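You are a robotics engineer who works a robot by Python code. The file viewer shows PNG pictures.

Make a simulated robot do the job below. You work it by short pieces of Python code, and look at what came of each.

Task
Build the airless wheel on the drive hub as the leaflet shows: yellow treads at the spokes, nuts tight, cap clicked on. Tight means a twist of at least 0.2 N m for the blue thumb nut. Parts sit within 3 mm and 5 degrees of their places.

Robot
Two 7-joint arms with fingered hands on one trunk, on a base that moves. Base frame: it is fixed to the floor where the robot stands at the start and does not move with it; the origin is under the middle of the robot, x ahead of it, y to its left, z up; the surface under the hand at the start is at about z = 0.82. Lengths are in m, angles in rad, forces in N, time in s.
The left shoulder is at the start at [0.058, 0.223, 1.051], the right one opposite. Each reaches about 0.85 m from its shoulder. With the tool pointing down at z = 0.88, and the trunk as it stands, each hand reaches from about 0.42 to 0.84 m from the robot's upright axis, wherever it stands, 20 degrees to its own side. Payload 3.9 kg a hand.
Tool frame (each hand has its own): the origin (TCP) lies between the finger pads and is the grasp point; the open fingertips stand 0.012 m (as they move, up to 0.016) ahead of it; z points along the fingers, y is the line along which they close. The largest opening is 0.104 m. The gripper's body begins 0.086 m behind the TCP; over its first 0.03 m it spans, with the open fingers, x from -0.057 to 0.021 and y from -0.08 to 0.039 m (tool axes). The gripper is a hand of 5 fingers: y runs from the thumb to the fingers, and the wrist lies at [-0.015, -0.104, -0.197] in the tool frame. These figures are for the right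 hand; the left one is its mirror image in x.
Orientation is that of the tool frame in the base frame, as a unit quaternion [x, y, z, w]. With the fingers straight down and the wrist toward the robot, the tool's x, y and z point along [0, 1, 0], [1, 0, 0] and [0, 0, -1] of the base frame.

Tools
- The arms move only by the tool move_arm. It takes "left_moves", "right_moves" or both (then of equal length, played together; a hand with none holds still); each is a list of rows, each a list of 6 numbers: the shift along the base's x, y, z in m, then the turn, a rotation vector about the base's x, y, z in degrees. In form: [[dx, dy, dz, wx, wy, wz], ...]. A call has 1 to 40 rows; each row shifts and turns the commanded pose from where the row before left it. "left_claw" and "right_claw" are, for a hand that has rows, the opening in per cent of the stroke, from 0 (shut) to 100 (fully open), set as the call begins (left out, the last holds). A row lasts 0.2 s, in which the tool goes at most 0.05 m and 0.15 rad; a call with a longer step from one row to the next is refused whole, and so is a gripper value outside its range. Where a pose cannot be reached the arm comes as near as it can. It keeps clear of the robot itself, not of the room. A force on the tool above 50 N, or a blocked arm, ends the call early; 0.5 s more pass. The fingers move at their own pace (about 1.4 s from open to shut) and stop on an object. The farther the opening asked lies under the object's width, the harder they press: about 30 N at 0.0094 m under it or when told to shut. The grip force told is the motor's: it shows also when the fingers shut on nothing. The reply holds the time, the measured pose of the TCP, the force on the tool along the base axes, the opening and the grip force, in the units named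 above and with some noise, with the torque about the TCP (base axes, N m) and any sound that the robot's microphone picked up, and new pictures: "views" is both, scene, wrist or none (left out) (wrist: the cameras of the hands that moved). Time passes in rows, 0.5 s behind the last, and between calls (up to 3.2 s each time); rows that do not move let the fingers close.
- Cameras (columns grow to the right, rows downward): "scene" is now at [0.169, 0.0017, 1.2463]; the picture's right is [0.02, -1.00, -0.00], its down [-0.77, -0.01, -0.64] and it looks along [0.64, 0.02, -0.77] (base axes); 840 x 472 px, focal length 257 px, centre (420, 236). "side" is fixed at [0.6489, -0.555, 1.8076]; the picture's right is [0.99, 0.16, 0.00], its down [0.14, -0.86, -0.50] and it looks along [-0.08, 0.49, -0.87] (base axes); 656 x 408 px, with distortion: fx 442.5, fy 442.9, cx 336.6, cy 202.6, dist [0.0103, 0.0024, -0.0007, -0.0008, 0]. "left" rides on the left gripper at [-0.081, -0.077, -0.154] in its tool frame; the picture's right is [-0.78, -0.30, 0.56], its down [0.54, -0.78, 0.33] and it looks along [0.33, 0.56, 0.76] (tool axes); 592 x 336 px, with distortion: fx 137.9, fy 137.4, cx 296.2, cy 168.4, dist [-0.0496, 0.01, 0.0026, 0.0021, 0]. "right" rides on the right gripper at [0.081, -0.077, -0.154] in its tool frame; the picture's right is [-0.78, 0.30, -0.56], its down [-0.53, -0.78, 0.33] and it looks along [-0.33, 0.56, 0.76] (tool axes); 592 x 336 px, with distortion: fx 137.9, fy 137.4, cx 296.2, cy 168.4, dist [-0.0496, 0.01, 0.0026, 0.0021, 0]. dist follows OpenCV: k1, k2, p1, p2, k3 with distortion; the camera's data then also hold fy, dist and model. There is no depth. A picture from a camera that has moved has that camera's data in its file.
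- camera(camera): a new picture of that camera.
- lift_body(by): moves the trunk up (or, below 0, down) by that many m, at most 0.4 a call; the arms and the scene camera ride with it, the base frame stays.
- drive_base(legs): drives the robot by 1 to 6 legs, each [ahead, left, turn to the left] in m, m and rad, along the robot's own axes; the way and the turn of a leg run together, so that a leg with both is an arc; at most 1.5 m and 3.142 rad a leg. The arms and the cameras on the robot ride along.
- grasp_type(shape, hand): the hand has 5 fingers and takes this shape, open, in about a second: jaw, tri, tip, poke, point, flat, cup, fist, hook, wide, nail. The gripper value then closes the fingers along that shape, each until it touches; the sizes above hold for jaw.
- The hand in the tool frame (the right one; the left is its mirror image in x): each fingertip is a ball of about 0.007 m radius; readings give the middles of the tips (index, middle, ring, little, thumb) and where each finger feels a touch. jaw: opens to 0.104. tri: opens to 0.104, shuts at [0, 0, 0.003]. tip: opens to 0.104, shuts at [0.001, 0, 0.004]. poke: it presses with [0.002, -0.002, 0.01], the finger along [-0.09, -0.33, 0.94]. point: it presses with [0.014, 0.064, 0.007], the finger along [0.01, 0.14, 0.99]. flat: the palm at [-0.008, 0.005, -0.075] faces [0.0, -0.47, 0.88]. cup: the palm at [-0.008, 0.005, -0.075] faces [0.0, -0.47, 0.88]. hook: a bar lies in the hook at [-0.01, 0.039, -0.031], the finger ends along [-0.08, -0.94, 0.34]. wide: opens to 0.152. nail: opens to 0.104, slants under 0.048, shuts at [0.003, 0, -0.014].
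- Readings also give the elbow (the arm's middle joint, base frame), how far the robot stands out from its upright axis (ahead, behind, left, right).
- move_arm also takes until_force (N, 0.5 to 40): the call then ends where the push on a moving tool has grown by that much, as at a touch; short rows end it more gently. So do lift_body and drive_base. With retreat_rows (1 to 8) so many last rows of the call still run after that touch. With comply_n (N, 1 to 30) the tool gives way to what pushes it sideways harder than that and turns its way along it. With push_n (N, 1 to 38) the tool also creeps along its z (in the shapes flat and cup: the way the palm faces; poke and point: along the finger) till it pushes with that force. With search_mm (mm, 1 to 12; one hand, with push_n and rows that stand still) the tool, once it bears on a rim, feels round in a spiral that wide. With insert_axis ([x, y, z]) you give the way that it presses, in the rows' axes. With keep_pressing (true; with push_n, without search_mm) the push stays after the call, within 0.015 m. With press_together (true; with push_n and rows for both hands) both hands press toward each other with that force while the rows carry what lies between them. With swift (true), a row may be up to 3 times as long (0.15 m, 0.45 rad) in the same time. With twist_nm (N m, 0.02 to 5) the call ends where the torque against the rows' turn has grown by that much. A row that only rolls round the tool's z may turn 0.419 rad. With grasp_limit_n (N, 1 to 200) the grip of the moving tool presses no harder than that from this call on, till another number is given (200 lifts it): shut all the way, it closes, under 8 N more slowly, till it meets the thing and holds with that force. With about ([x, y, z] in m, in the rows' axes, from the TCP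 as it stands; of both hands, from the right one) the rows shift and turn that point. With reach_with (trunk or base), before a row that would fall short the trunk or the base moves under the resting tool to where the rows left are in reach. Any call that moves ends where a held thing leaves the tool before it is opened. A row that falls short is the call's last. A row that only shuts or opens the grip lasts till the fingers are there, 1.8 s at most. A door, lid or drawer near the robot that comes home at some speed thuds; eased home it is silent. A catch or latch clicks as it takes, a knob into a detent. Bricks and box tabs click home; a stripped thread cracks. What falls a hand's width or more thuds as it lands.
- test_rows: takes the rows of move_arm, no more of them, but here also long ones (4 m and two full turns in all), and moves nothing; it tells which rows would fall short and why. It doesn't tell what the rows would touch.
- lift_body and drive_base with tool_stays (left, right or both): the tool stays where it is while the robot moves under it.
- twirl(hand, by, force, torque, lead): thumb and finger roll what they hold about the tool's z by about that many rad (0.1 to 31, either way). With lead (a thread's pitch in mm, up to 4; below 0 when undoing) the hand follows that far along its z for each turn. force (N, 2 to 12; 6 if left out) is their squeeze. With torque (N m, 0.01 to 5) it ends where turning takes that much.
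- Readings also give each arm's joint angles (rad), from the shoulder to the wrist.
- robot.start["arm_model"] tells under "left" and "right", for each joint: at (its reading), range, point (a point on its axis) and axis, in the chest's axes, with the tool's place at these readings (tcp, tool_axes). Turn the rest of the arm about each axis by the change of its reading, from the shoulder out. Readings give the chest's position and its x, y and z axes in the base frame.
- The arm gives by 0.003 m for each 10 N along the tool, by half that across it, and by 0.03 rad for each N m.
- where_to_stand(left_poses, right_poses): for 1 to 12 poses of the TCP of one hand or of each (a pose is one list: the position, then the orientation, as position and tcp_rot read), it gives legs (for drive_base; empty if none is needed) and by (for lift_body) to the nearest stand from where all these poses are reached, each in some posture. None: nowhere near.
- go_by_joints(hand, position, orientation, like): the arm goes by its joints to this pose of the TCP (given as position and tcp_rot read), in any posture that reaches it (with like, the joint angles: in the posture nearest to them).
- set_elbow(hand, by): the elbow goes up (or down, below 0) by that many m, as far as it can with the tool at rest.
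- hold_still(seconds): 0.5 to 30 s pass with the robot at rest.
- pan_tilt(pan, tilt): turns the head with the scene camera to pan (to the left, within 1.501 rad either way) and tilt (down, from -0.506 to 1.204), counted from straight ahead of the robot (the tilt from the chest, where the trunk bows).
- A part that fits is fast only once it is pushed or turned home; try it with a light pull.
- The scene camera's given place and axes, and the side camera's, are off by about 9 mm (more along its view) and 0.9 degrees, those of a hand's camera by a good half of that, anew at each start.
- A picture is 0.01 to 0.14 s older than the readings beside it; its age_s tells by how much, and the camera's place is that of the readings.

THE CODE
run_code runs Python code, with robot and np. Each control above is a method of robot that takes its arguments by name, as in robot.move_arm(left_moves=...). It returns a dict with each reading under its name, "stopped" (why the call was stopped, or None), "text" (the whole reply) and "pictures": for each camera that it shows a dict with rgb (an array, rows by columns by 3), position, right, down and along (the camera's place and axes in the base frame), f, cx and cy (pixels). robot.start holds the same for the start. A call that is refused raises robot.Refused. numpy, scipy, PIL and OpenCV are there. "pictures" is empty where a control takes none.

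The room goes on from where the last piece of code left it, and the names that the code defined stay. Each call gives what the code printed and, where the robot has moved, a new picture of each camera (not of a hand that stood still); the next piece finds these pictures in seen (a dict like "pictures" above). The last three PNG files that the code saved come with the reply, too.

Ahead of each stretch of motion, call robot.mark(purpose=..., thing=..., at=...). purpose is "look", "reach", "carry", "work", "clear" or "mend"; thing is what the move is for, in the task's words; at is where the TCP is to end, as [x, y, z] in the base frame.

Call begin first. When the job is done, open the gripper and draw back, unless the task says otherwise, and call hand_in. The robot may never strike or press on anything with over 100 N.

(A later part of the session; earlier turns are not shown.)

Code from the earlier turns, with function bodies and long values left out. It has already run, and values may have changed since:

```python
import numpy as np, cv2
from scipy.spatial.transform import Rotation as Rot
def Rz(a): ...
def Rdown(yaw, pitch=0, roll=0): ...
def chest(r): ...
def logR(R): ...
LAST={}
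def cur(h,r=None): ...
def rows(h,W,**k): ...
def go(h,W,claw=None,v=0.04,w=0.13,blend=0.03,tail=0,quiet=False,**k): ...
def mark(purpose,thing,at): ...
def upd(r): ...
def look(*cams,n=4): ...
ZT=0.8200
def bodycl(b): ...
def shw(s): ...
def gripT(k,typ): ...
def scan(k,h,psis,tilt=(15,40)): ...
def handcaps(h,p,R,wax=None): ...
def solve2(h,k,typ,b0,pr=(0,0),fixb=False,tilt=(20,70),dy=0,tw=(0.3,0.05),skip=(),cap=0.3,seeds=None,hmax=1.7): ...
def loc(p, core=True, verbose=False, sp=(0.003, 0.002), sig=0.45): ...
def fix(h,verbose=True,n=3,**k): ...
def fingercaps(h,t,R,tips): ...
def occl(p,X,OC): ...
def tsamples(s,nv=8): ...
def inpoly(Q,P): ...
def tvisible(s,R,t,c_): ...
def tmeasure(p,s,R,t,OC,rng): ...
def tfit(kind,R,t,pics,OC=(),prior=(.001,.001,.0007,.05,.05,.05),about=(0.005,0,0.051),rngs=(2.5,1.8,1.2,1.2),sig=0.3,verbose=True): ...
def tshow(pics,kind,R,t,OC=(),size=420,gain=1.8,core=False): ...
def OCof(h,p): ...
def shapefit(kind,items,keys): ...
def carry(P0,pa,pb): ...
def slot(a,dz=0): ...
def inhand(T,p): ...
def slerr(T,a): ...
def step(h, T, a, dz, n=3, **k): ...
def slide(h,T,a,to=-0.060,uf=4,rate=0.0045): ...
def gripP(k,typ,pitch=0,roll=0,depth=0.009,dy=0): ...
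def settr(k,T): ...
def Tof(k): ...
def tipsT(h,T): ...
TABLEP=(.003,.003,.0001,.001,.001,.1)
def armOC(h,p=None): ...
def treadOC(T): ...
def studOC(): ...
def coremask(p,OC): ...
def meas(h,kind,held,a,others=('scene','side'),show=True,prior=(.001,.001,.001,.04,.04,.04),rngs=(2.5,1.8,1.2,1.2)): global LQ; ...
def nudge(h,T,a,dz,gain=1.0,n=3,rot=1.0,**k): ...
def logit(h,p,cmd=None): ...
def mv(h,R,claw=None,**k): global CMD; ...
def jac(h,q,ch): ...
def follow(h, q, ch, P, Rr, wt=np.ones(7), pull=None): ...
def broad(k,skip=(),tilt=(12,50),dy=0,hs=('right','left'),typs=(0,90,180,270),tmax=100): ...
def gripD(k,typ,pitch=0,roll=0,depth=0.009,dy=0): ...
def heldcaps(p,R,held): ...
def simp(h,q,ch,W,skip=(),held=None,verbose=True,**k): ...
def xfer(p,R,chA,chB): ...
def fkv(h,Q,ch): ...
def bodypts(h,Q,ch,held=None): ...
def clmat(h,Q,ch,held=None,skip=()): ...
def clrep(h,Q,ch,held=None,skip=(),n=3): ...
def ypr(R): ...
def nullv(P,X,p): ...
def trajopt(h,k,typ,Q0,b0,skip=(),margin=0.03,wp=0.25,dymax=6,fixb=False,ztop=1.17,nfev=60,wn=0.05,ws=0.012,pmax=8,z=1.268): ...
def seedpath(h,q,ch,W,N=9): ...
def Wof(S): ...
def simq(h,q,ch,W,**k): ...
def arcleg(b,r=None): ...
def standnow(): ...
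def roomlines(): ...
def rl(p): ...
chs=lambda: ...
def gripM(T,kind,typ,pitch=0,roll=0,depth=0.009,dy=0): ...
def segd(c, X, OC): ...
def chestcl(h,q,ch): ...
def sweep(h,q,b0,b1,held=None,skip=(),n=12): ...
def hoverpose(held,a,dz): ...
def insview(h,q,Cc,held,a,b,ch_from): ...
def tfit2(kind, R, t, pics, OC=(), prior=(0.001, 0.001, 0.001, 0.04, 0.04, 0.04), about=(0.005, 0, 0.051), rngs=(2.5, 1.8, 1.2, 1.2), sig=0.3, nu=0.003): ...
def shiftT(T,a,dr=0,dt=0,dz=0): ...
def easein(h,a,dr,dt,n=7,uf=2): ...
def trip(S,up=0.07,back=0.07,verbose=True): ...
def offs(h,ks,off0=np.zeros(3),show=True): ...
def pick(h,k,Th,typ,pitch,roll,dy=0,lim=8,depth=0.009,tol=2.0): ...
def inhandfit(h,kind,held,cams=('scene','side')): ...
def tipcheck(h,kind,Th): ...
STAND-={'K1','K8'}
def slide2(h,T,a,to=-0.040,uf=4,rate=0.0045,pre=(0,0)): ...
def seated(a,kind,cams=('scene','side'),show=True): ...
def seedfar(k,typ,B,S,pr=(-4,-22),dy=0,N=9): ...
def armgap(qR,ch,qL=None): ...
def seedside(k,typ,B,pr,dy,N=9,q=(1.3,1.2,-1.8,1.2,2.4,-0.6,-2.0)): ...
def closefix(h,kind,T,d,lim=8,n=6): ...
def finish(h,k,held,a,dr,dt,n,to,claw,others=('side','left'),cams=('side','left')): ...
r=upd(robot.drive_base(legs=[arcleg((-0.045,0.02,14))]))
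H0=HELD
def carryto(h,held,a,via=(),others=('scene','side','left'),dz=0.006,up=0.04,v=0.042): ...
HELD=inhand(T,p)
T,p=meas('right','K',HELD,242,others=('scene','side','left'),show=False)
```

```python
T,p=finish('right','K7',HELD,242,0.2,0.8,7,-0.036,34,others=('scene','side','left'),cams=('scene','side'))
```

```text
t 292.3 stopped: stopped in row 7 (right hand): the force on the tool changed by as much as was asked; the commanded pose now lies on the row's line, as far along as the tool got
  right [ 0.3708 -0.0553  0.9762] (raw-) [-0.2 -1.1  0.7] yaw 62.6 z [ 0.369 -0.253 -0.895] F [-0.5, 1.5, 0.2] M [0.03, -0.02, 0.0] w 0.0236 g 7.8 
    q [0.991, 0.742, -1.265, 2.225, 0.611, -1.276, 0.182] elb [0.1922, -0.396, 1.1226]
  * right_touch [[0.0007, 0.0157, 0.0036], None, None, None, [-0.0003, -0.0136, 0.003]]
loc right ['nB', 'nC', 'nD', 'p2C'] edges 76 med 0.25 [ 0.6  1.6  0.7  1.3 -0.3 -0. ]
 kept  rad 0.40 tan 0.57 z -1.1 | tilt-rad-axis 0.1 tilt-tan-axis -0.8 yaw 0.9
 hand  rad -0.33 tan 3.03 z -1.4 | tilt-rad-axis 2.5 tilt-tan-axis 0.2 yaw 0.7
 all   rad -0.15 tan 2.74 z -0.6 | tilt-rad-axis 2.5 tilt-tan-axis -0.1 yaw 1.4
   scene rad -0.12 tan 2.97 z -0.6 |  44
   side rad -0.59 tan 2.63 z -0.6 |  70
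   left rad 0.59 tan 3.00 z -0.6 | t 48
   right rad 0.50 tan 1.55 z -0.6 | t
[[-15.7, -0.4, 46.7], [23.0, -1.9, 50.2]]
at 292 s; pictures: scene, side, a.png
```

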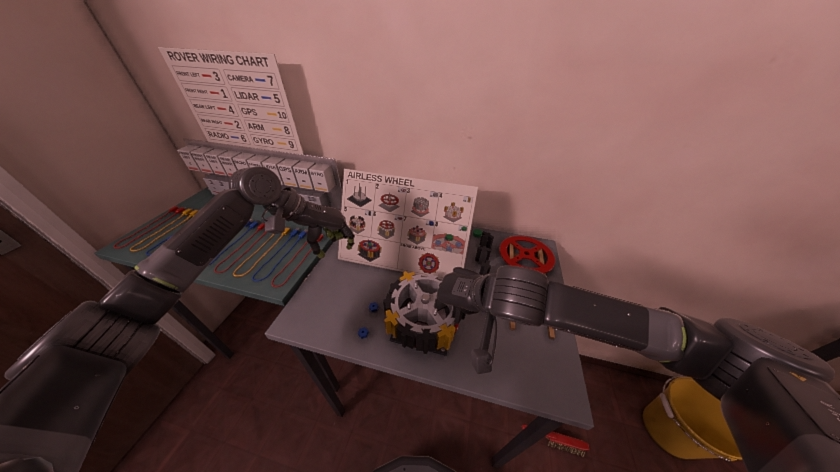

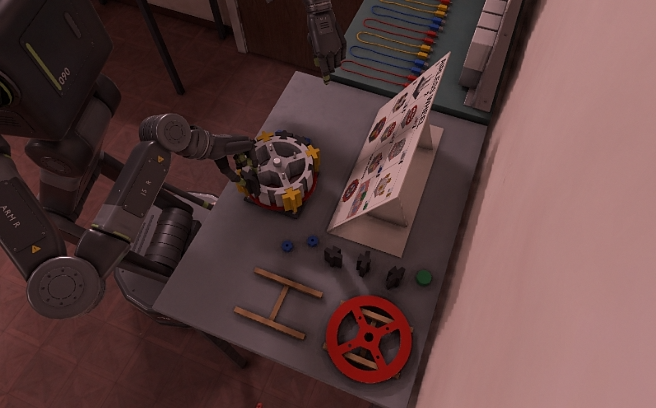

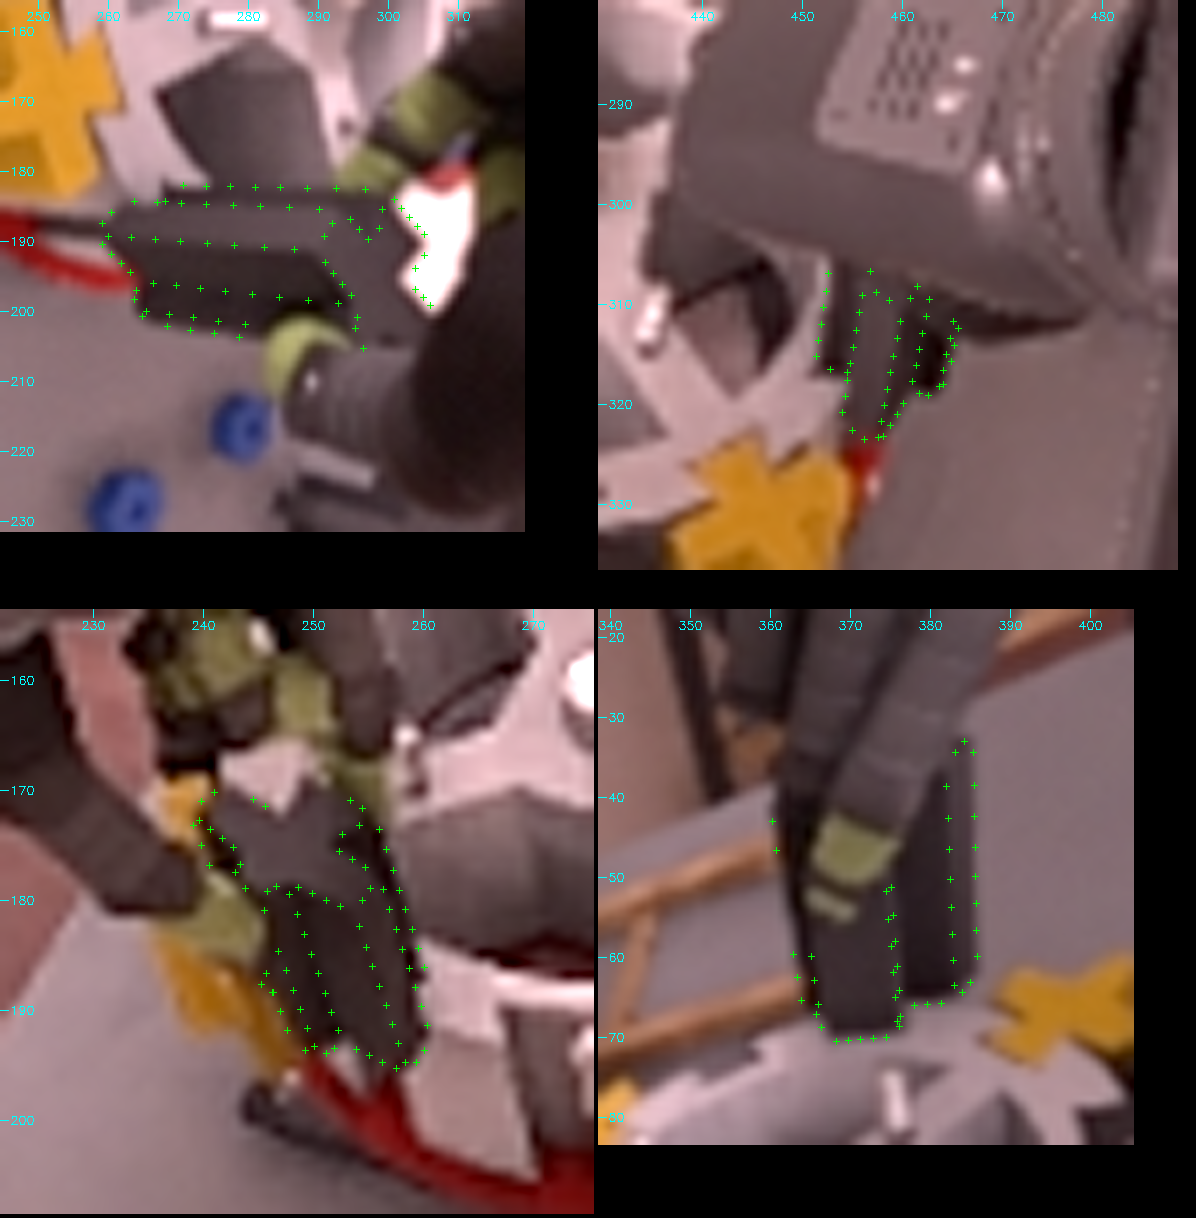

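```python
HELD=inhand(T,p); mark('mend','black tread',cur('right')[0])
t,R=cur('right'); Rs,ts=slot(242,0.0018); T_=shiftT(T,242,-0.2,0.1); c0=T_[1]+T_[0]@[-0.005,0,0]; c1=ts+Rs@[-0.005,0,0]; D=Rot.from_rotvec(logR(Rs@T[0].T)*0.8).as_matrix()
dd=np.r_[c1+D@(t-c0)-t,np.degrees(logR(D))]; print(dd)
mv('right',[[0,0,0.002,0,0,0]]+[(dd-[0,0,0.002,0,0,0])/2]*2)
T,p=meas('right','K',HELD,242,others=('scene','side','left'),show=False)
```

```text
[-0.0012  0.0002  0.0025  1.0434  1.7385 -1.1269]
t 293.6 stopped: None
  right [ 0.3694 -0.0558  0.9784] (raw-) [ 0.  -0.4  1. ] yaw 61.6 z [ 0.336 -0.244 -0.91 ] F [0.0, 0.3, 0.1] M [-0.03, -0.03, 0.01] w 0.0236 g 8.6 
    q [0.995, 0.744, -1.248, 2.218, 0.651, -1.279, 0.195] elb [0.1945, -0.3975, 1.1266]
  * right_touch [[-0.0002, 0.0157, 0.004], None, None, None, [0.0, -0.0129, 0.003]]
loc right ['nB', 'nD', 'p2C'] edges 79 med 0.24 [ 1.   1.1  0.8  1.7 -0.2  0.4]
 kept  rad 0.60 tan 0.47 z 1.4 | tilt-rad-axis 0.5 tilt-tan-axis -0.1 yaw 0.3
 hand  rad 1.02 tan -0.53 z 0.5 | tilt-rad-axis -0.5 tilt-tan-axis -0.2 yaw -0.3
 all   rad 1.36 tan -1.40 z 0.7 | tilt-rad-axis -1.5 tilt-tan-axis -0.7 yaw 0.0
   scene rad 1.26 tan -1.05 z 0.7 | t 52
   side rad 1.10 tan -1.37 z 0.7 | t 70
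   left rad 1.99 tan -1.24 z 0.7 | t 47
   right rad 1.55 tan -1.66 z 0.7 | t
at 294 s; pictures: scene, side
```

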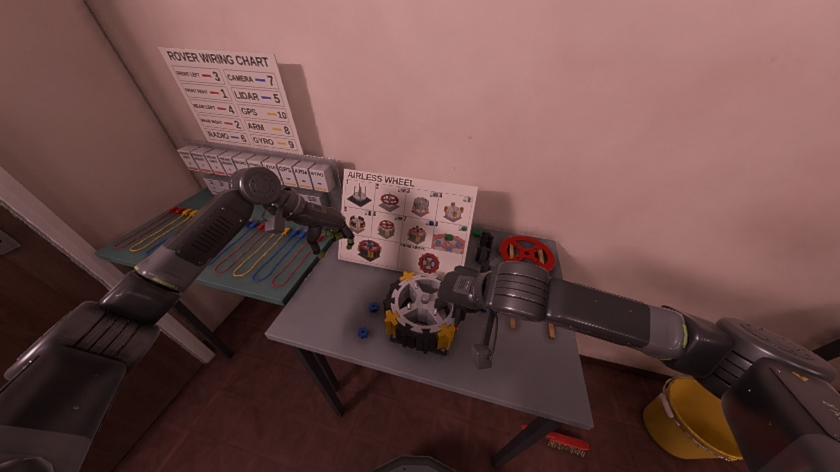

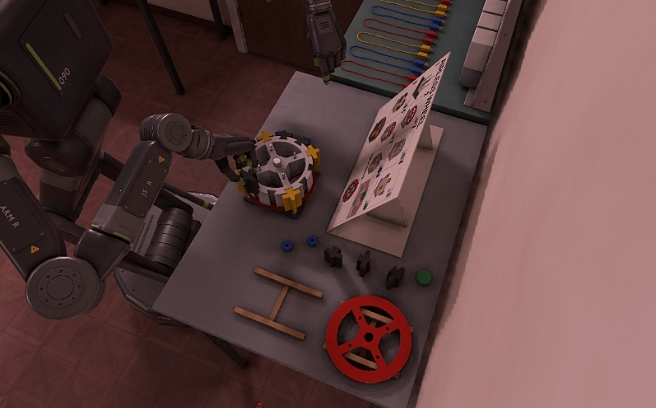

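```python
HELD=inhand(T,p); d=slot(242)[0]@[-0.0009,0.0011,0.0004]; mv('right',[np.r_[d,0,0,0]])
T,p=meas('right','K',HELD,242,others=('scene','side','left'),show=False)
```

```text
t 294.3 stopped: None
  right [ 0.3711 -0.0555  0.98  ] (raw-) [ 0.2 -0.6  1.1] yaw 61.5 z [ 0.336 -0.244 -0.91 ] F [0.2, -0.5, -0.2] M [0.0, 0.0, 0.0] w 0.0236 g 7.9 
    q [0.997, 0.74, -1.246, 2.215, 0.654, -1.279, 0.194] elb [0.1953, -0.397, 1.13]
  * right_touch [[0.0001, 0.0167, 0.004], None, None, None, [0.0002, -0.0132, 0.0033]]
loc right ['nB', 'nD', 'p2C'] edges 81 med 0.26 [ 1.2  0.8  0.1  0.8 -0.6  0.3]
 kept  rad 0.31 tan -0.72 z 1.7 | tilt-rad-axis -1.5 tilt-tan-axis -0.7 yaw -0.0
 hand  rad -0.16 tan 0.37 z 1.3 | tilt-rad-axis -0.4 tilt-tan-axis -0.2 yaw -0.4
 all   rad 0.32 tan -0.63 z 1.5 | tilt-rad-axis -1.5 tilt-tan-axis -0.7 yaw 0.0
   scene rad 0.31 tan -0.02 z 1.5 | t 49
   side rad 0.13 tan -0.68 z 1.5 | t 70
   left rad 1.28 tan -0.25 z 1.5 | t 49
   right rad 0.46 tan -1.08 z 1.5 | t
at 294 s; pictures: scene, side
```

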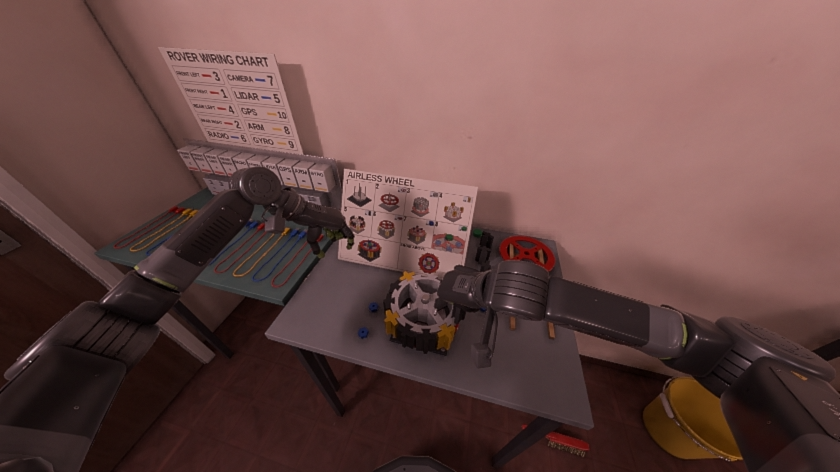

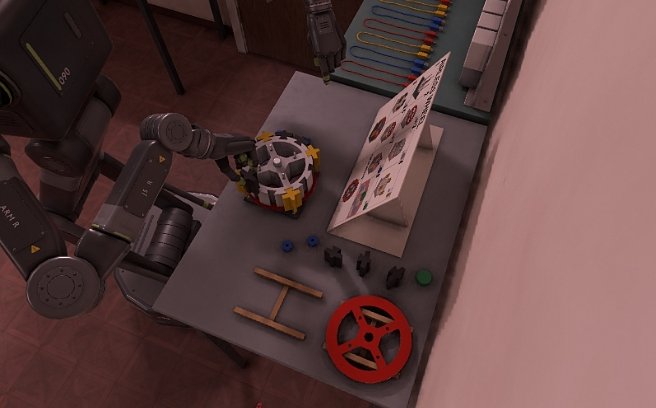

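```python
T,p=finish('right','K7',HELD,242,0.0,0.15,8,-0.036,34,others=('scene','side','left'),cams=('scene','side'))
```

```text
t 296.6 stopped: None
  right [ 0.3701 -0.0537  0.9726] (raw-) [-0.2 -1.   0.6] yaw 61.5 z [ 0.336 -0.244 -0.91 ] F [0.3, -0.4, -0.6] M [0.03, -0.01, 0.02] w 0.0236 g 8.2 
    q [0.981, 0.737, -1.257, 2.206, 0.632, -1.269, 0.195] elb [0.1942, -0.3959, 1.1258]
  * right_touch [[-0.0002, 0.0163, 0.0042], None, None, None, [0.0004, -0.0126, 0.0028]]
loc right ['nB', 'nD', 'p2C'] edges 73 med 0.21 [0.5 1.2 0.1 0.8 0.2 0.8]
 kept  rad -0.29 tan -1.52 z -6.1 | tilt-rad-axis -1.5 tilt-tan-axis -0.7 yaw -0.1
 hand  rad -0.53 tan 0.17 z -6.5 | tilt-rad-axis 0.2 tilt-tan-axis -0.6 yaw -0.2
 all   rad -0.24 tan -0.47 z -6.6 | tilt-rad-axis -0.4 tilt-tan-axis -1.1 yaw 0.1
   scene rad -0.30 tan -0.28 z -6.6 | 46
   side rad -0.48 tan -0.88 z -6.6 | 74
   left rad -0.18 tan -0.50 z -6.6 | 47
   right rad -0.20 tan -0.39 z -6.6 |
[[-15.7, -0.4, 48.1], [23.0, -1.8, 50.9]]
t 298.7 stopped: None
  right [ 0.3698 -0.0545  0.9419] (raw-) [ 0.5 -0.   0.5] yaw 61.5 z [ 0.335 -0.246 -0.91 ] F [0.5, 0.4, 0.1] M [0.0, 0.02, -0.01] w 0.0227 g 7.7 
    q [0.922, 0.738, -1.285, 2.171, 0.557, -1.21, 0.194] elb [0.1832, -0.3952, 1.1091]
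  * right_touch [[0.0012, 0.015, 0.0034], None, None, None, [0.0011, -0.0144, 0.0034]]
t 300.2 stopped: None
  right [ 0.3696 -0.0543  0.9422] (raw-) [ 0.5 -0.   0.5] yaw 61.5 z [ 0.335 -0.244 -0.91 ] F [0.3, 0.3, -0.5] M [0.03, 0.01, 0.0] w 0.0352 g 0.1 
    q [0.922, 0.738, -1.285, 2.171, 0.559, -1.21, 0.194] elb [0.1838, -0.3963, 1.1108]
  * right_mean force [0.11, -0.12, -0.03]
    tips [[0.0001, 0.0244, 0.0039], [-0.0088, -0.0034, -0.048], [-0.0255, -0.0069, -0.056], [-0.0359, -0.0072, -0.0615], [0.0, -0.0257, 0.0025]]
seated 242 rad 1.23 tan 0.14 z -61.1 | tilt-rad-axis 0.0 tilt-tan-axis 0.0 yaw 0.0
at 300 s; pictures: scene, right, side, a.png, b.png
```

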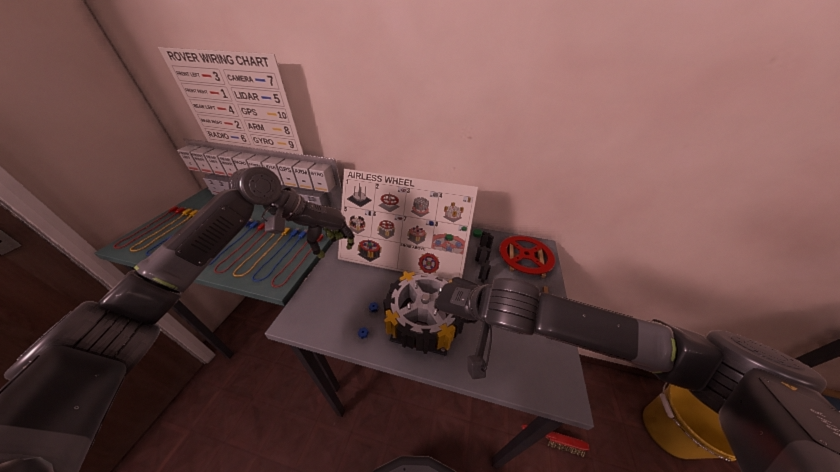

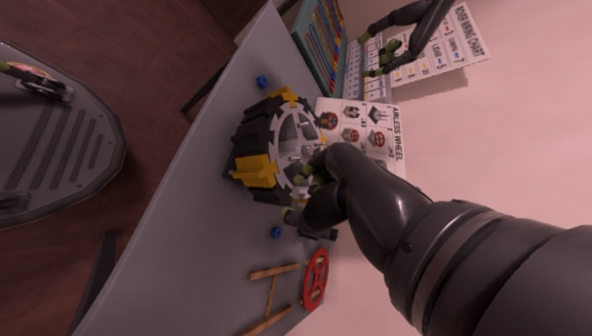

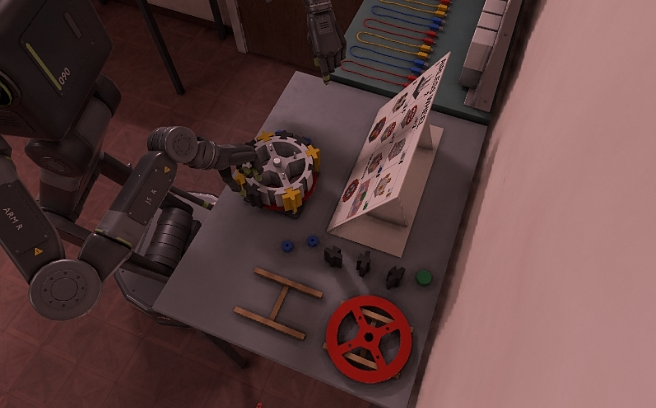

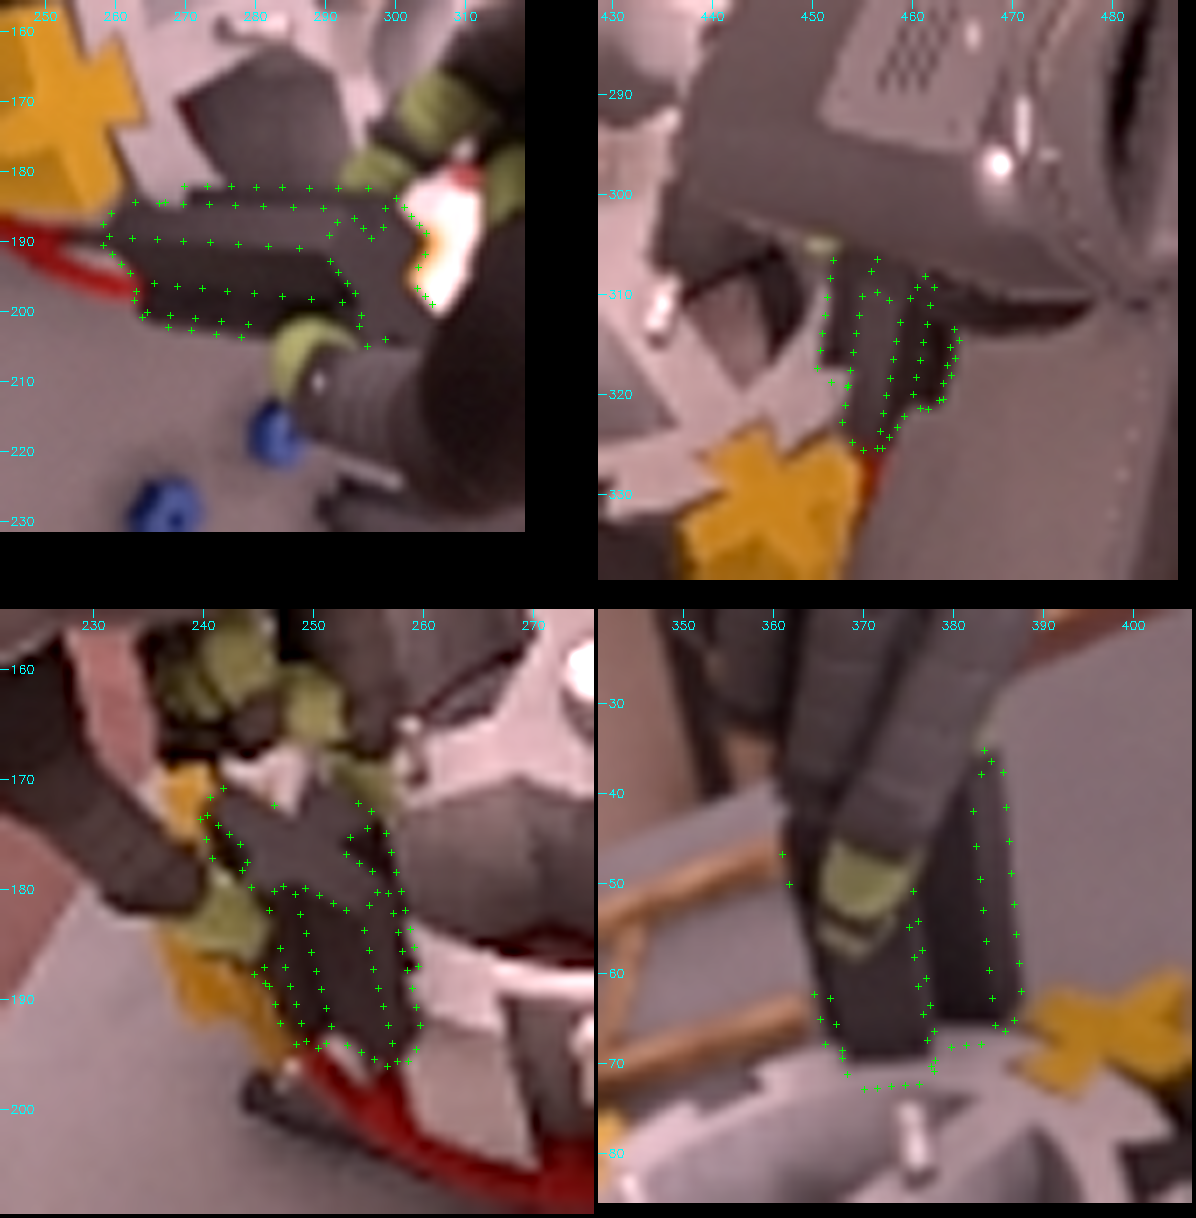

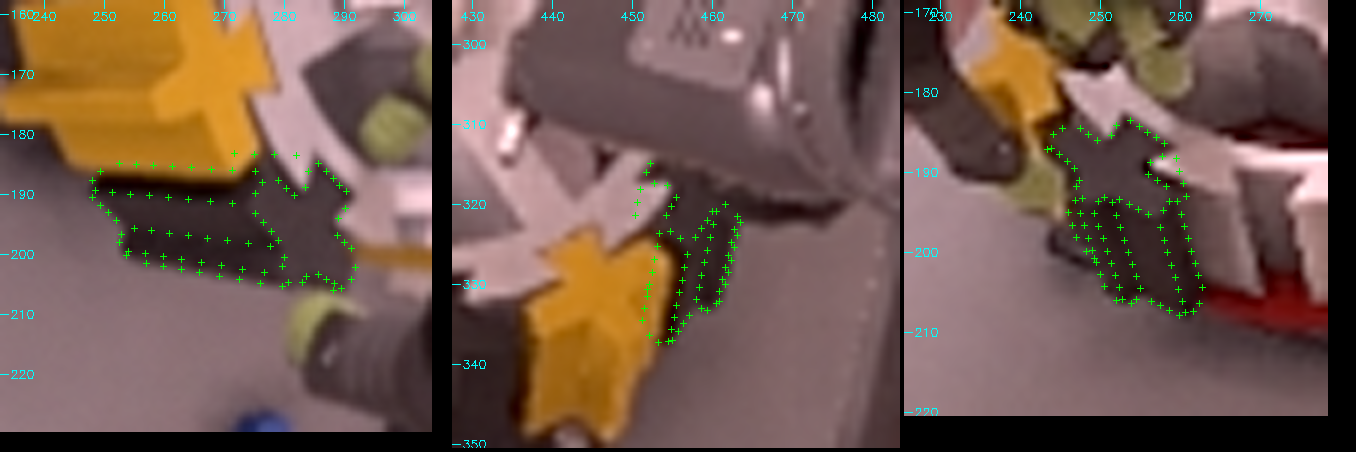

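```python
def tohover(h,k,typ,via,pitch=0,roll=0,claw=51,v=0.042,off=np.zeros(3),mm=-0.01):
    G=gripD(k,typ,pitch,roll); G=(G[0]+off,G[1]); W=list(via)+[(G[0]+[0,0,0.06],G[1]),(G[0]+[0,0,0.022],G[1])]
    Q=simq(h,LAST[h+'_joint angles'],chest(LAST),[cur(h)]+W+[G],v=v,w=0.14,blend=0.012); m=clmat(h,Q[2:],chest(LAST),None,(k,))[0].min(); clrep(h,Q[-1:],chest(LAST),None,(k,),4)
    r=robot.test_rows(**{h+'_moves':rows(h,W+[G],v=v,w=0.14,blend=0.012)}); print('clear',m.round(3),r['text'][:120])
    if m>mm and 'every row is in reach' in r['text']:
        mark('reach','black tread',G[0]); go(h,W,claw=claw,v=v,w=0.14,blend=0.012)
        (Th,),p=offs(h,[k],np.array([-0.002,-0.002,0])); print(tipsT(h,Th)); return Th
fix('right',verbose=False); t,R=cur('right')
Th=tohover('right','K2',270,[(t+[0,-0.003,0.035],R),(np.array([0.48,-0.135,0.975]),Rdown(18,0,-10))],claw=50,mm=0.003)
```

```text
[ 0.606 -0.034  0.875] ypr [-19.  -0.  -0.] [ 0.92  0.42 -1.    1.19  0.38 -1.21  1.05] [(16, 'treads', 'index2'), (18, 'treads', 'index'), (28, 'treads', 'curl'), (47, 'table', 'thumb2')]
clear 0.016 every row is in reach
right fingertips at the last pose, as now bent (base frame): [[0.606, -0.175, 0.87], [0.576, -0.17
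t 303.5 stopped: None
  right [ 0.5843 -0.1643  0.8958] (raw-) [-0.8  0.   0.5] yaw -19.2 z [-0.     0.004 -1.   ] F [-0.2, -0.8, -0.4] M [-0.01, 0.04, 0.03] w 0.0505 g 0.1 
    q [0.922, 0.431, -0.972, 1.232, 0.386, -1.251, 1.042] elb [0.2221, -0.31, 1.0939]
    err mm [ 0.467   0.6213 -0.6954] deg [ 0.24  0.01 -0.16] rows 14
tfit ['right67'] med 0.17 [ 0.5841 -0.1604  0.82  ] yaw -109.34 tilt [0. 0.] d [ 1.2  1.7 -0. ] [-0.   0.  -0.3]
K2 off [-0.8 -0.3 -0. ]
[[3.0, 34.6, 71.4], [3.5, -32.3, 72.5]]
at 303 s; pictures: scene, right, side, a.png
```

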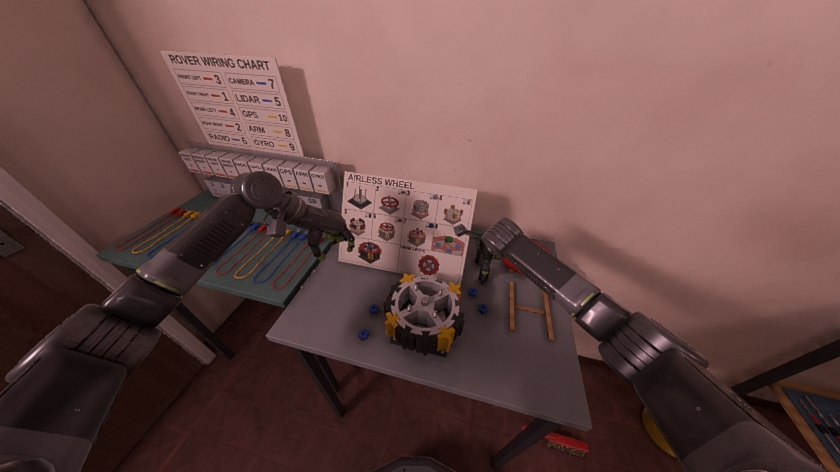

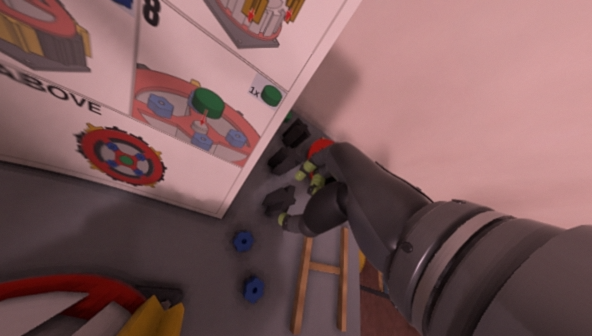

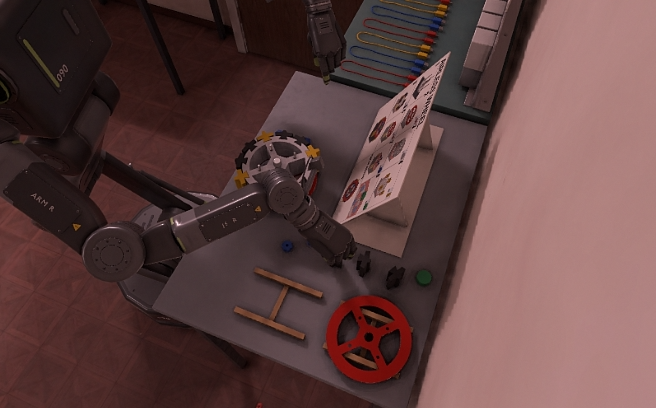

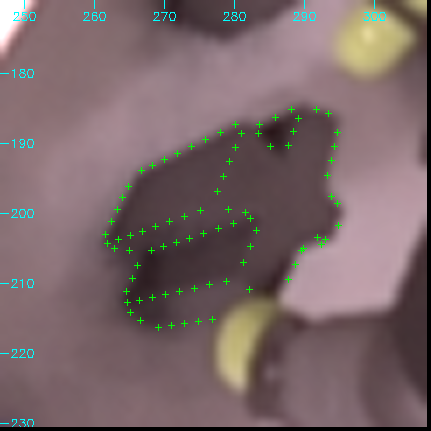

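```python
def pickK(h,k,Th,typ,pitch=0,roll=0,depth=0.0095):
    held,T2=pick(h,k,(Th[0],Th[1]+Th[0]@[-0.0006,0,0]),typ,pitch,roll,depth=depth,tol=1.5)
    if held is None:
        tp=np.array(tipsT(h,T2)).mean(0); held,T2=closefix(h,'K',T2,(np.array([4.4,0,50.5])-tp)*0.75)
    p=look(h,n=4); T2=tfit('K',Rz(np.degrees(np.arctan2(T2[0][1,0],T2[0][0,0]))),np.r_[T2[1][:2],ZT],[p],OCof(h,p),prior=TABLEP); print(tipsT(h,T2)); STAND.discard(k); return inhand(T2,p)
HELD=pickK('right','K2',Th,270)
if 0.03<LAST['right_gripper_width']<0.043:
    fix('right',verbose=False); t,R=cur('right'); H=hoverpose(HELD,272,0.006)
    T,p=carryto('right',HELD,272,via=[(t+[-0.003,0,0.075],R),(np.array([0.5,-0.125,1.005]),Rdown(-6))],up=0.022,v=0.04)
```

```text
t 304.8 stopped: None
  right [ 0.5814 -0.1656  0.8734] (raw-) [-1.4 -0.8  0.3] yaw -19.2 z [ 0.001  0.004 -1.   ] F [0.6, -0.5, -0.5] M [-0.02, 0.0, 0.01] w 0.0505 g 0.1 
    q [0.892, 0.422, -0.977, 1.201, 0.363, -1.204, 1.051] elb [0.2198, -0.3109, 1.0852]
    err mm [-1.8655 -0.9425 -0.5892] deg [ 0.21 -0.04  0.12] rows 5
tfit ['right59'] med 0.15 [ 0.5834 -0.1596  0.82  ] yaw -109.50 tilt [0.01 0.01] d [-0.9  0.2 -0. ] [-0.   0.  -0.2]
[[5.6, 33.3, 49.0], [6.3, -33.7, 50.0]] err [ 0.9 -0.2 -1. ]
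t 306.1 stopped: None
  right [ 0.5815 -0.1655  0.8736] (raw-) [-1.3 -0.8  0.3] yaw -19.2 z [ 0.001  0.004 -1.   ] F [0.8, 0.5, 0.6] M [-0.03, 0.02, 0.02] w 0.0387 g 7.9 
    q [0.892, 0.422, -0.977, 1.201, 0.363, -1.204, 1.051] elb [0.2198, -0.3109, 1.0852]
  * right_mean force [-0.1, 0.07, -0.16]
  * right_touch [[-0.0009, 0.022, 0.0043], None, None, None, [-0.0012, -0.0211, 0.0031]]
    tips [[0.0005, 0.0264, 0.0039], [-0.0089, -0.0035, -0.0517], [-0.0256, -0.0077, -0.06], [-0.036, -0.0079, -0.0648], [0.0005, -0.0267, 0.0034]]
tfit ['right51'] med 0.16 [ 0.5832 -0.1613  0.8199] yaw -109.50 tilt [0.31 1.19] d [ 0.1 -0.7 -0. ] [-1.2  0.3  0. ]
[[4.9, 26.3, 49.7], [5.2, -26.8, 50.3]]
tfit ['right55'] med 0.27 [ 0.5833 -0.1605  0.82  ] yaw -108.36 tilt [0.   0.01] d [ 0.1  0.8 -0. ] [-0.   0.   1.1]
[[5.2, 26.4, 49.7], [4.4, -26.7, 50.2]]
clear 0.017 [ 0.85  0.56 -1.01  2.02  0.47 -1.63  1.07] every row is in reach
right fingertips at the last pose, as now bent (base frame): [[0.445, -0.069, 0.983], [0.414, -0.078, 1.039], [0.411, -0.094, 1.047], [0.411, -0.105, 1.052], [0.391, -0.07, 0.984
t 308.5 stopped: None
  right [ 0.4183 -0.0676  0.9847] (raw-) [-1.6 -0.4  0.3] yaw 1.5 z [-0.003  0.002 -1.   ] F [0.5, 0.0, -0.2] M [0.0, 0.03, 0.0] w 0.0385 g 8.2 
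    q [0.864, 0.572, -1.012, 2.033, 0.487, -1.634, 1.079] elb [0.197, -0.3514, 1.0884]
  * right_touch [[-0.0009, 0.0227, 0.0043], None, None, None, [-0.001, -0.0211, 0.0038]]
    err mm [-0.4312 -0.1324 -1.2688] deg [-0.09  0.13  0.02] rows 10
loc right ['nB'] edges 129 med 0.21 [ 0.8  1.3 -0.1 -0.1  0.3 -0.2]
 kept  rad 0.35 tan -0.67 z 4.8 | tilt-rad-axis -0.1 tilt-tan-axis -0.1 yaw 0.0
 hand  rad 1.51 tan -0.42 z 4.6 | tilt-rad-axis 0.2 tilt-tan-axis -1.6 yaw -0.2
 all   rad 1.35 tan -0.51 z 4.9 | tilt-rad-axis 0.3 tilt-tan-axis -1.7 yaw -0.1
   scene rad 1.33 tan -0.72 z 4.9 | t 43
   side rad 0.61 tan -0.54 z 4.9 | t 23
   left rad 1.08 tan -0.40 z 4.9 | t 70
   right rad 1.44 tan -0.52 z 4.9 | t
[[5.5, 26.5, 49.2], [4.9, -26.6, 50.1]]
at 309 s; pictures: scene, right, side, a.png
```

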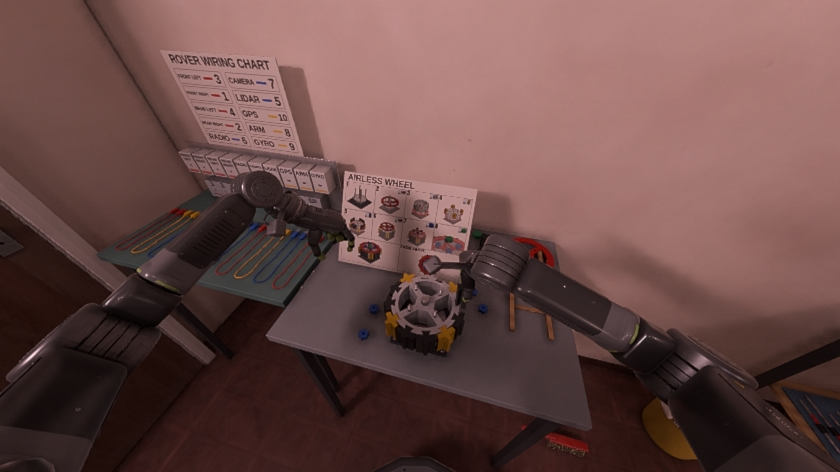

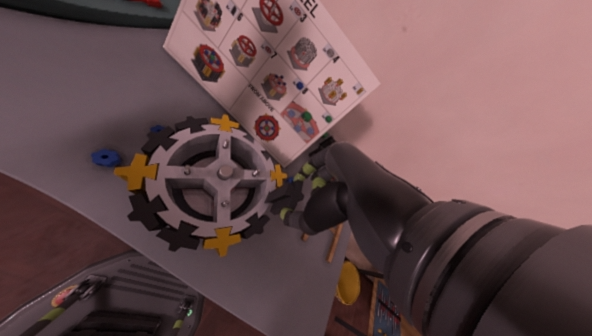

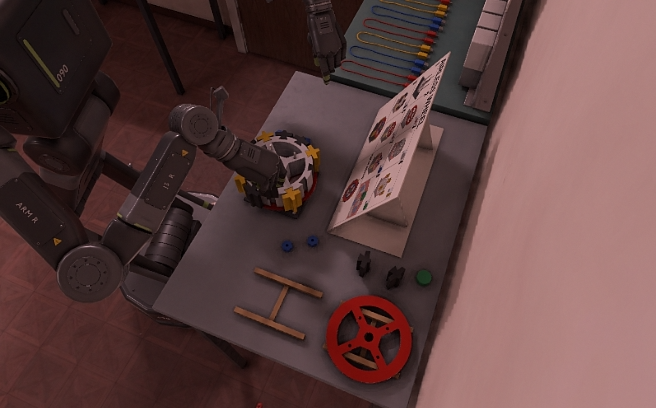

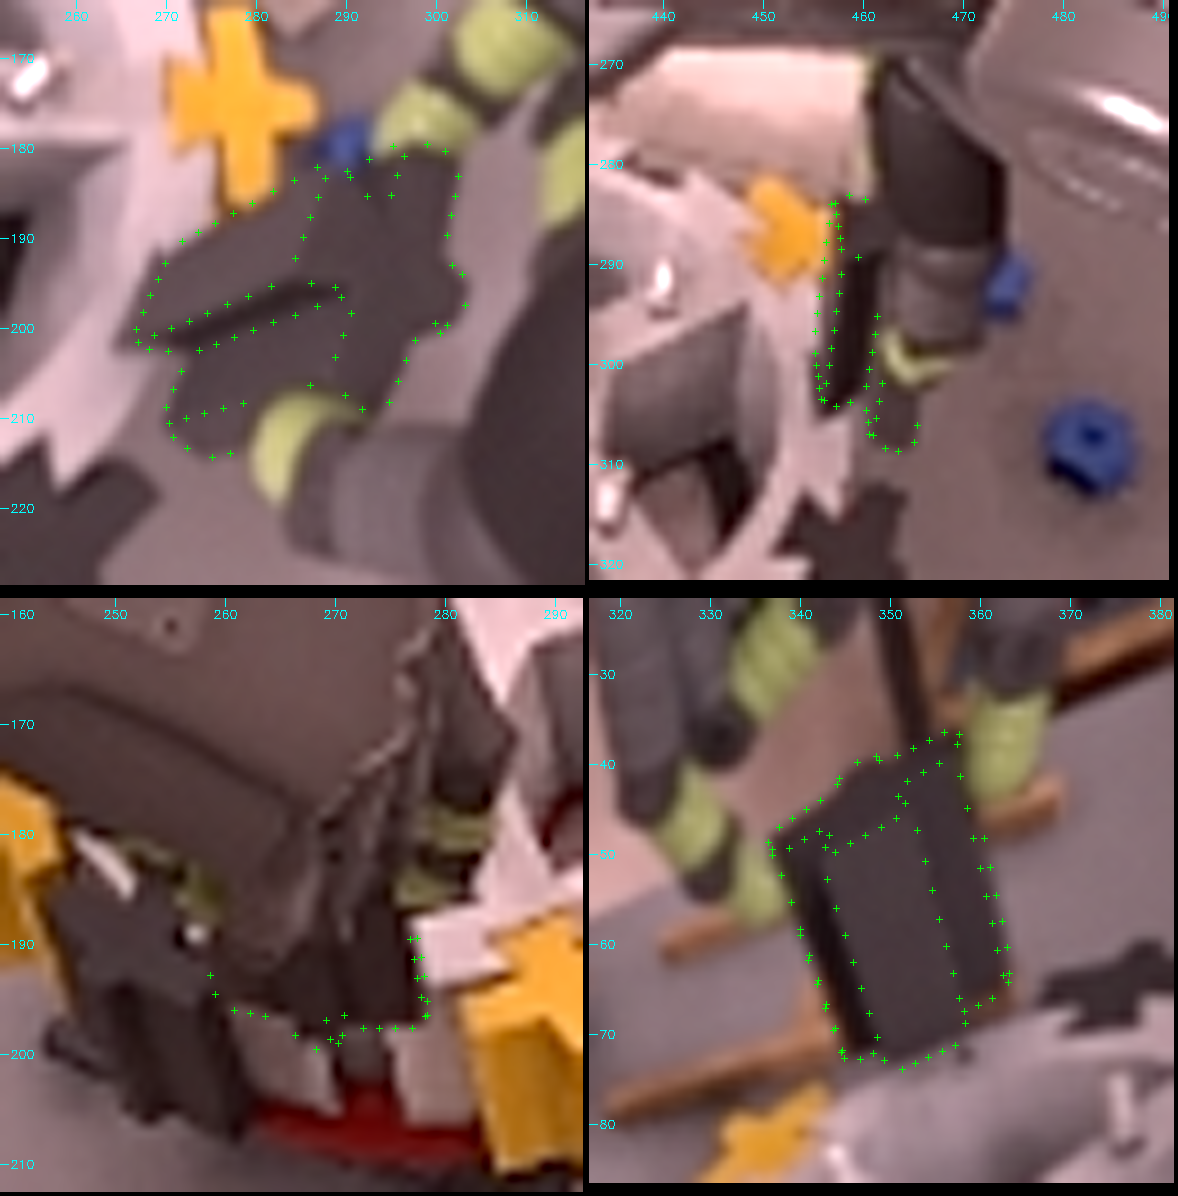

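```python
HELD=inhand(T,p); nudge('right',shiftT(T,272,-0.4,0.0),272,0.002,gain=0.85,rot=0)
T,p=meas('right','K',HELD,272,others=('scene','side','left'),show=False)
```

```text
t 309.4 stopped: None
  right [ 0.4187 -0.0663  0.9835] (raw-) [-1.  -0.5  1.3] yaw 1.5 z [-0.004  0.002 -1.   ] F [0.1, 0.8, -0.3] M [-0.02, 0.0, 0.02] w 0.0385 g 8.0 
    q [0.862, 0.567, -1.016, 2.026, 0.482, -1.628, 1.077] elb [0.1997, -0.351, 1.0887]
  * right_touch [[-0.0004, 0.022, 0.0038], None, None, None, [-0.0018, -0.0212, 0.0025]]
loc right ['nB'] edges 131 med 0.20 [ 1.1  0.7  0.  -0.3 -0.   0.5]
 kept  rad -0.08 tan 0.60 z 3.2 | tilt-rad-axis 0.2 tilt-tan-axis -1.7 yaw -0.1
 hand  rad -0.70 tan 0.27 z 3.2 | tilt-rad-axis 0.0 tilt-tan-axis -0.9 yaw -0.1
 all   rad -0.53 tan 0.22 z 3.0 | tilt-rad-axis -0.3 tilt-tan-axis -1.0 yaw -0.3
   scene rad -0.13 tan 0.45 z 3.0 | t 37
   side rad -0.70 tan 0.18 z 3.0 | t 24
   left rad -0.84 tan 0.36 z 3.0 | t 66
   right rad -0.56 tan 0.17 z 3.0 | t
at 309 s; pictures: scene, side
```

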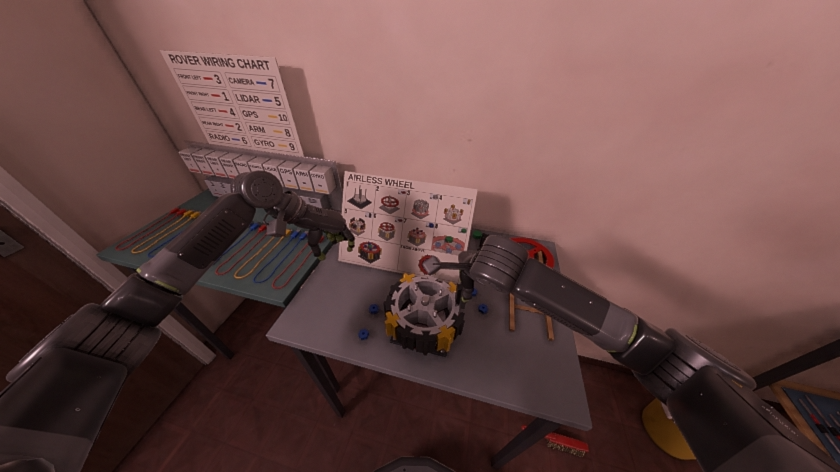

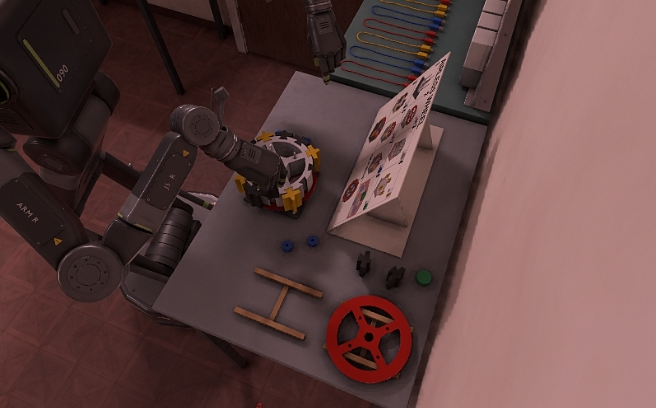

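```python
T,p=finish('right','K2',HELD,272,0.6,-0.25,10,-0.039,49,others=('scene','side','left'),cams=('scene','side'))
```

```text
t 312.1 stopped: None
  right [ 0.4188 -0.0677  0.9727] (raw-) [-0.4 -0.8  0.5] yaw 1.5 z [-0.003  0.002 -1.   ] F [1.0, 0.6, -0.6] M [0.0, 0.01, -0.02] w 0.0385 g 8.4 
    q [0.857, 0.579, -1.038, 2.018, 0.473, -1.599, 1.089] elb [0.1933, -0.3541, 1.0876]
  * right_touch [[-0.0011, 0.0221, 0.0037], None, None, None, [-0.0007, -0.0211, 0.0034]]
loc right ['nB'] edges 135 med 0.22 [ 0.3  0.6  0.4  0.5 -0.4 -0.3]
 kept  rad 1.37 tan 0.50 z -6.6 | tilt-rad-axis 0.2 tilt-tan-axis -1.7 yaw -0.1
 hand  rad 1.52 tan 0.69 z -6.5 | tilt-rad-axis 0.5 tilt-tan-axis -1.6 yaw -0.2
 all   rad 0.99 tan 0.41 z -6.9 | tilt-rad-axis 0.1 tilt-tan-axis -0.9 yaw -0.3
   scene rad 1.10 tan 0.52 z -6.9 | t 36
   side rad -0.43 tan -0.08 z -6.9 | 22
   left rad 0.33 tan 0.26 z -6.9 | t 67
   right rad 1.13 tan 0.51 z -6.9 | t
[[5.2, 26.5, 49.7], [4.7, -26.6, 50.4]]
t 314.2 stopped: None
  right [ 0.4176 -0.0683  0.9405] (raw-) [-0.3 -1.6 -0.5] yaw 1.5 z [-0.003  0.003 -1.   ] F [-0.3, -0.5, -0.6] M [-0.01, -0.02, -0.03] w 0.0367 g 7.8 
    q [0.798, 0.583, -1.066, 1.986, 0.41, -1.527, 1.098] elb [0.184, -0.355, 1.0783]
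  * right_touch [[-0.0007, 0.0222, 0.004], None, None, None, [-0.0008, -0.0211, 0.0033]]
t 315.7 stopped: None
  right [ 0.4176 -0.0678  0.9405] (raw-) [-0.3 -1.6 -0.5] yaw 1.5 z [-0.003  0.003 -1.   ] F [0.2, 0.0, -0.5] M [-0.02, 0.0, -0.03] w 0.0505 g 0.0 
    q [0.798, 0.583, -1.066, 1.984, 0.41, -1.527, 1.098] elb [0.1852, -0.3541, 1.0765]
  * right_mean force [0.18, 0.17, -0.31]
    tips [[-0.0005, 0.0321, 0.0041], [-0.0096, -0.0036, -0.048], [-0.0245, -0.0069, -0.0564], [-0.036, -0.0078, -0.0621], [0.0, -0.0332, 0.0027]]
seated 272 rad -0.11 tan -0.94 z -60.0 | tilt-rad-axis 0.0 tilt-tan-axis -0.0 yaw -0.1
at 316 s; pictures: scene, right, side, a.png, b.png
```

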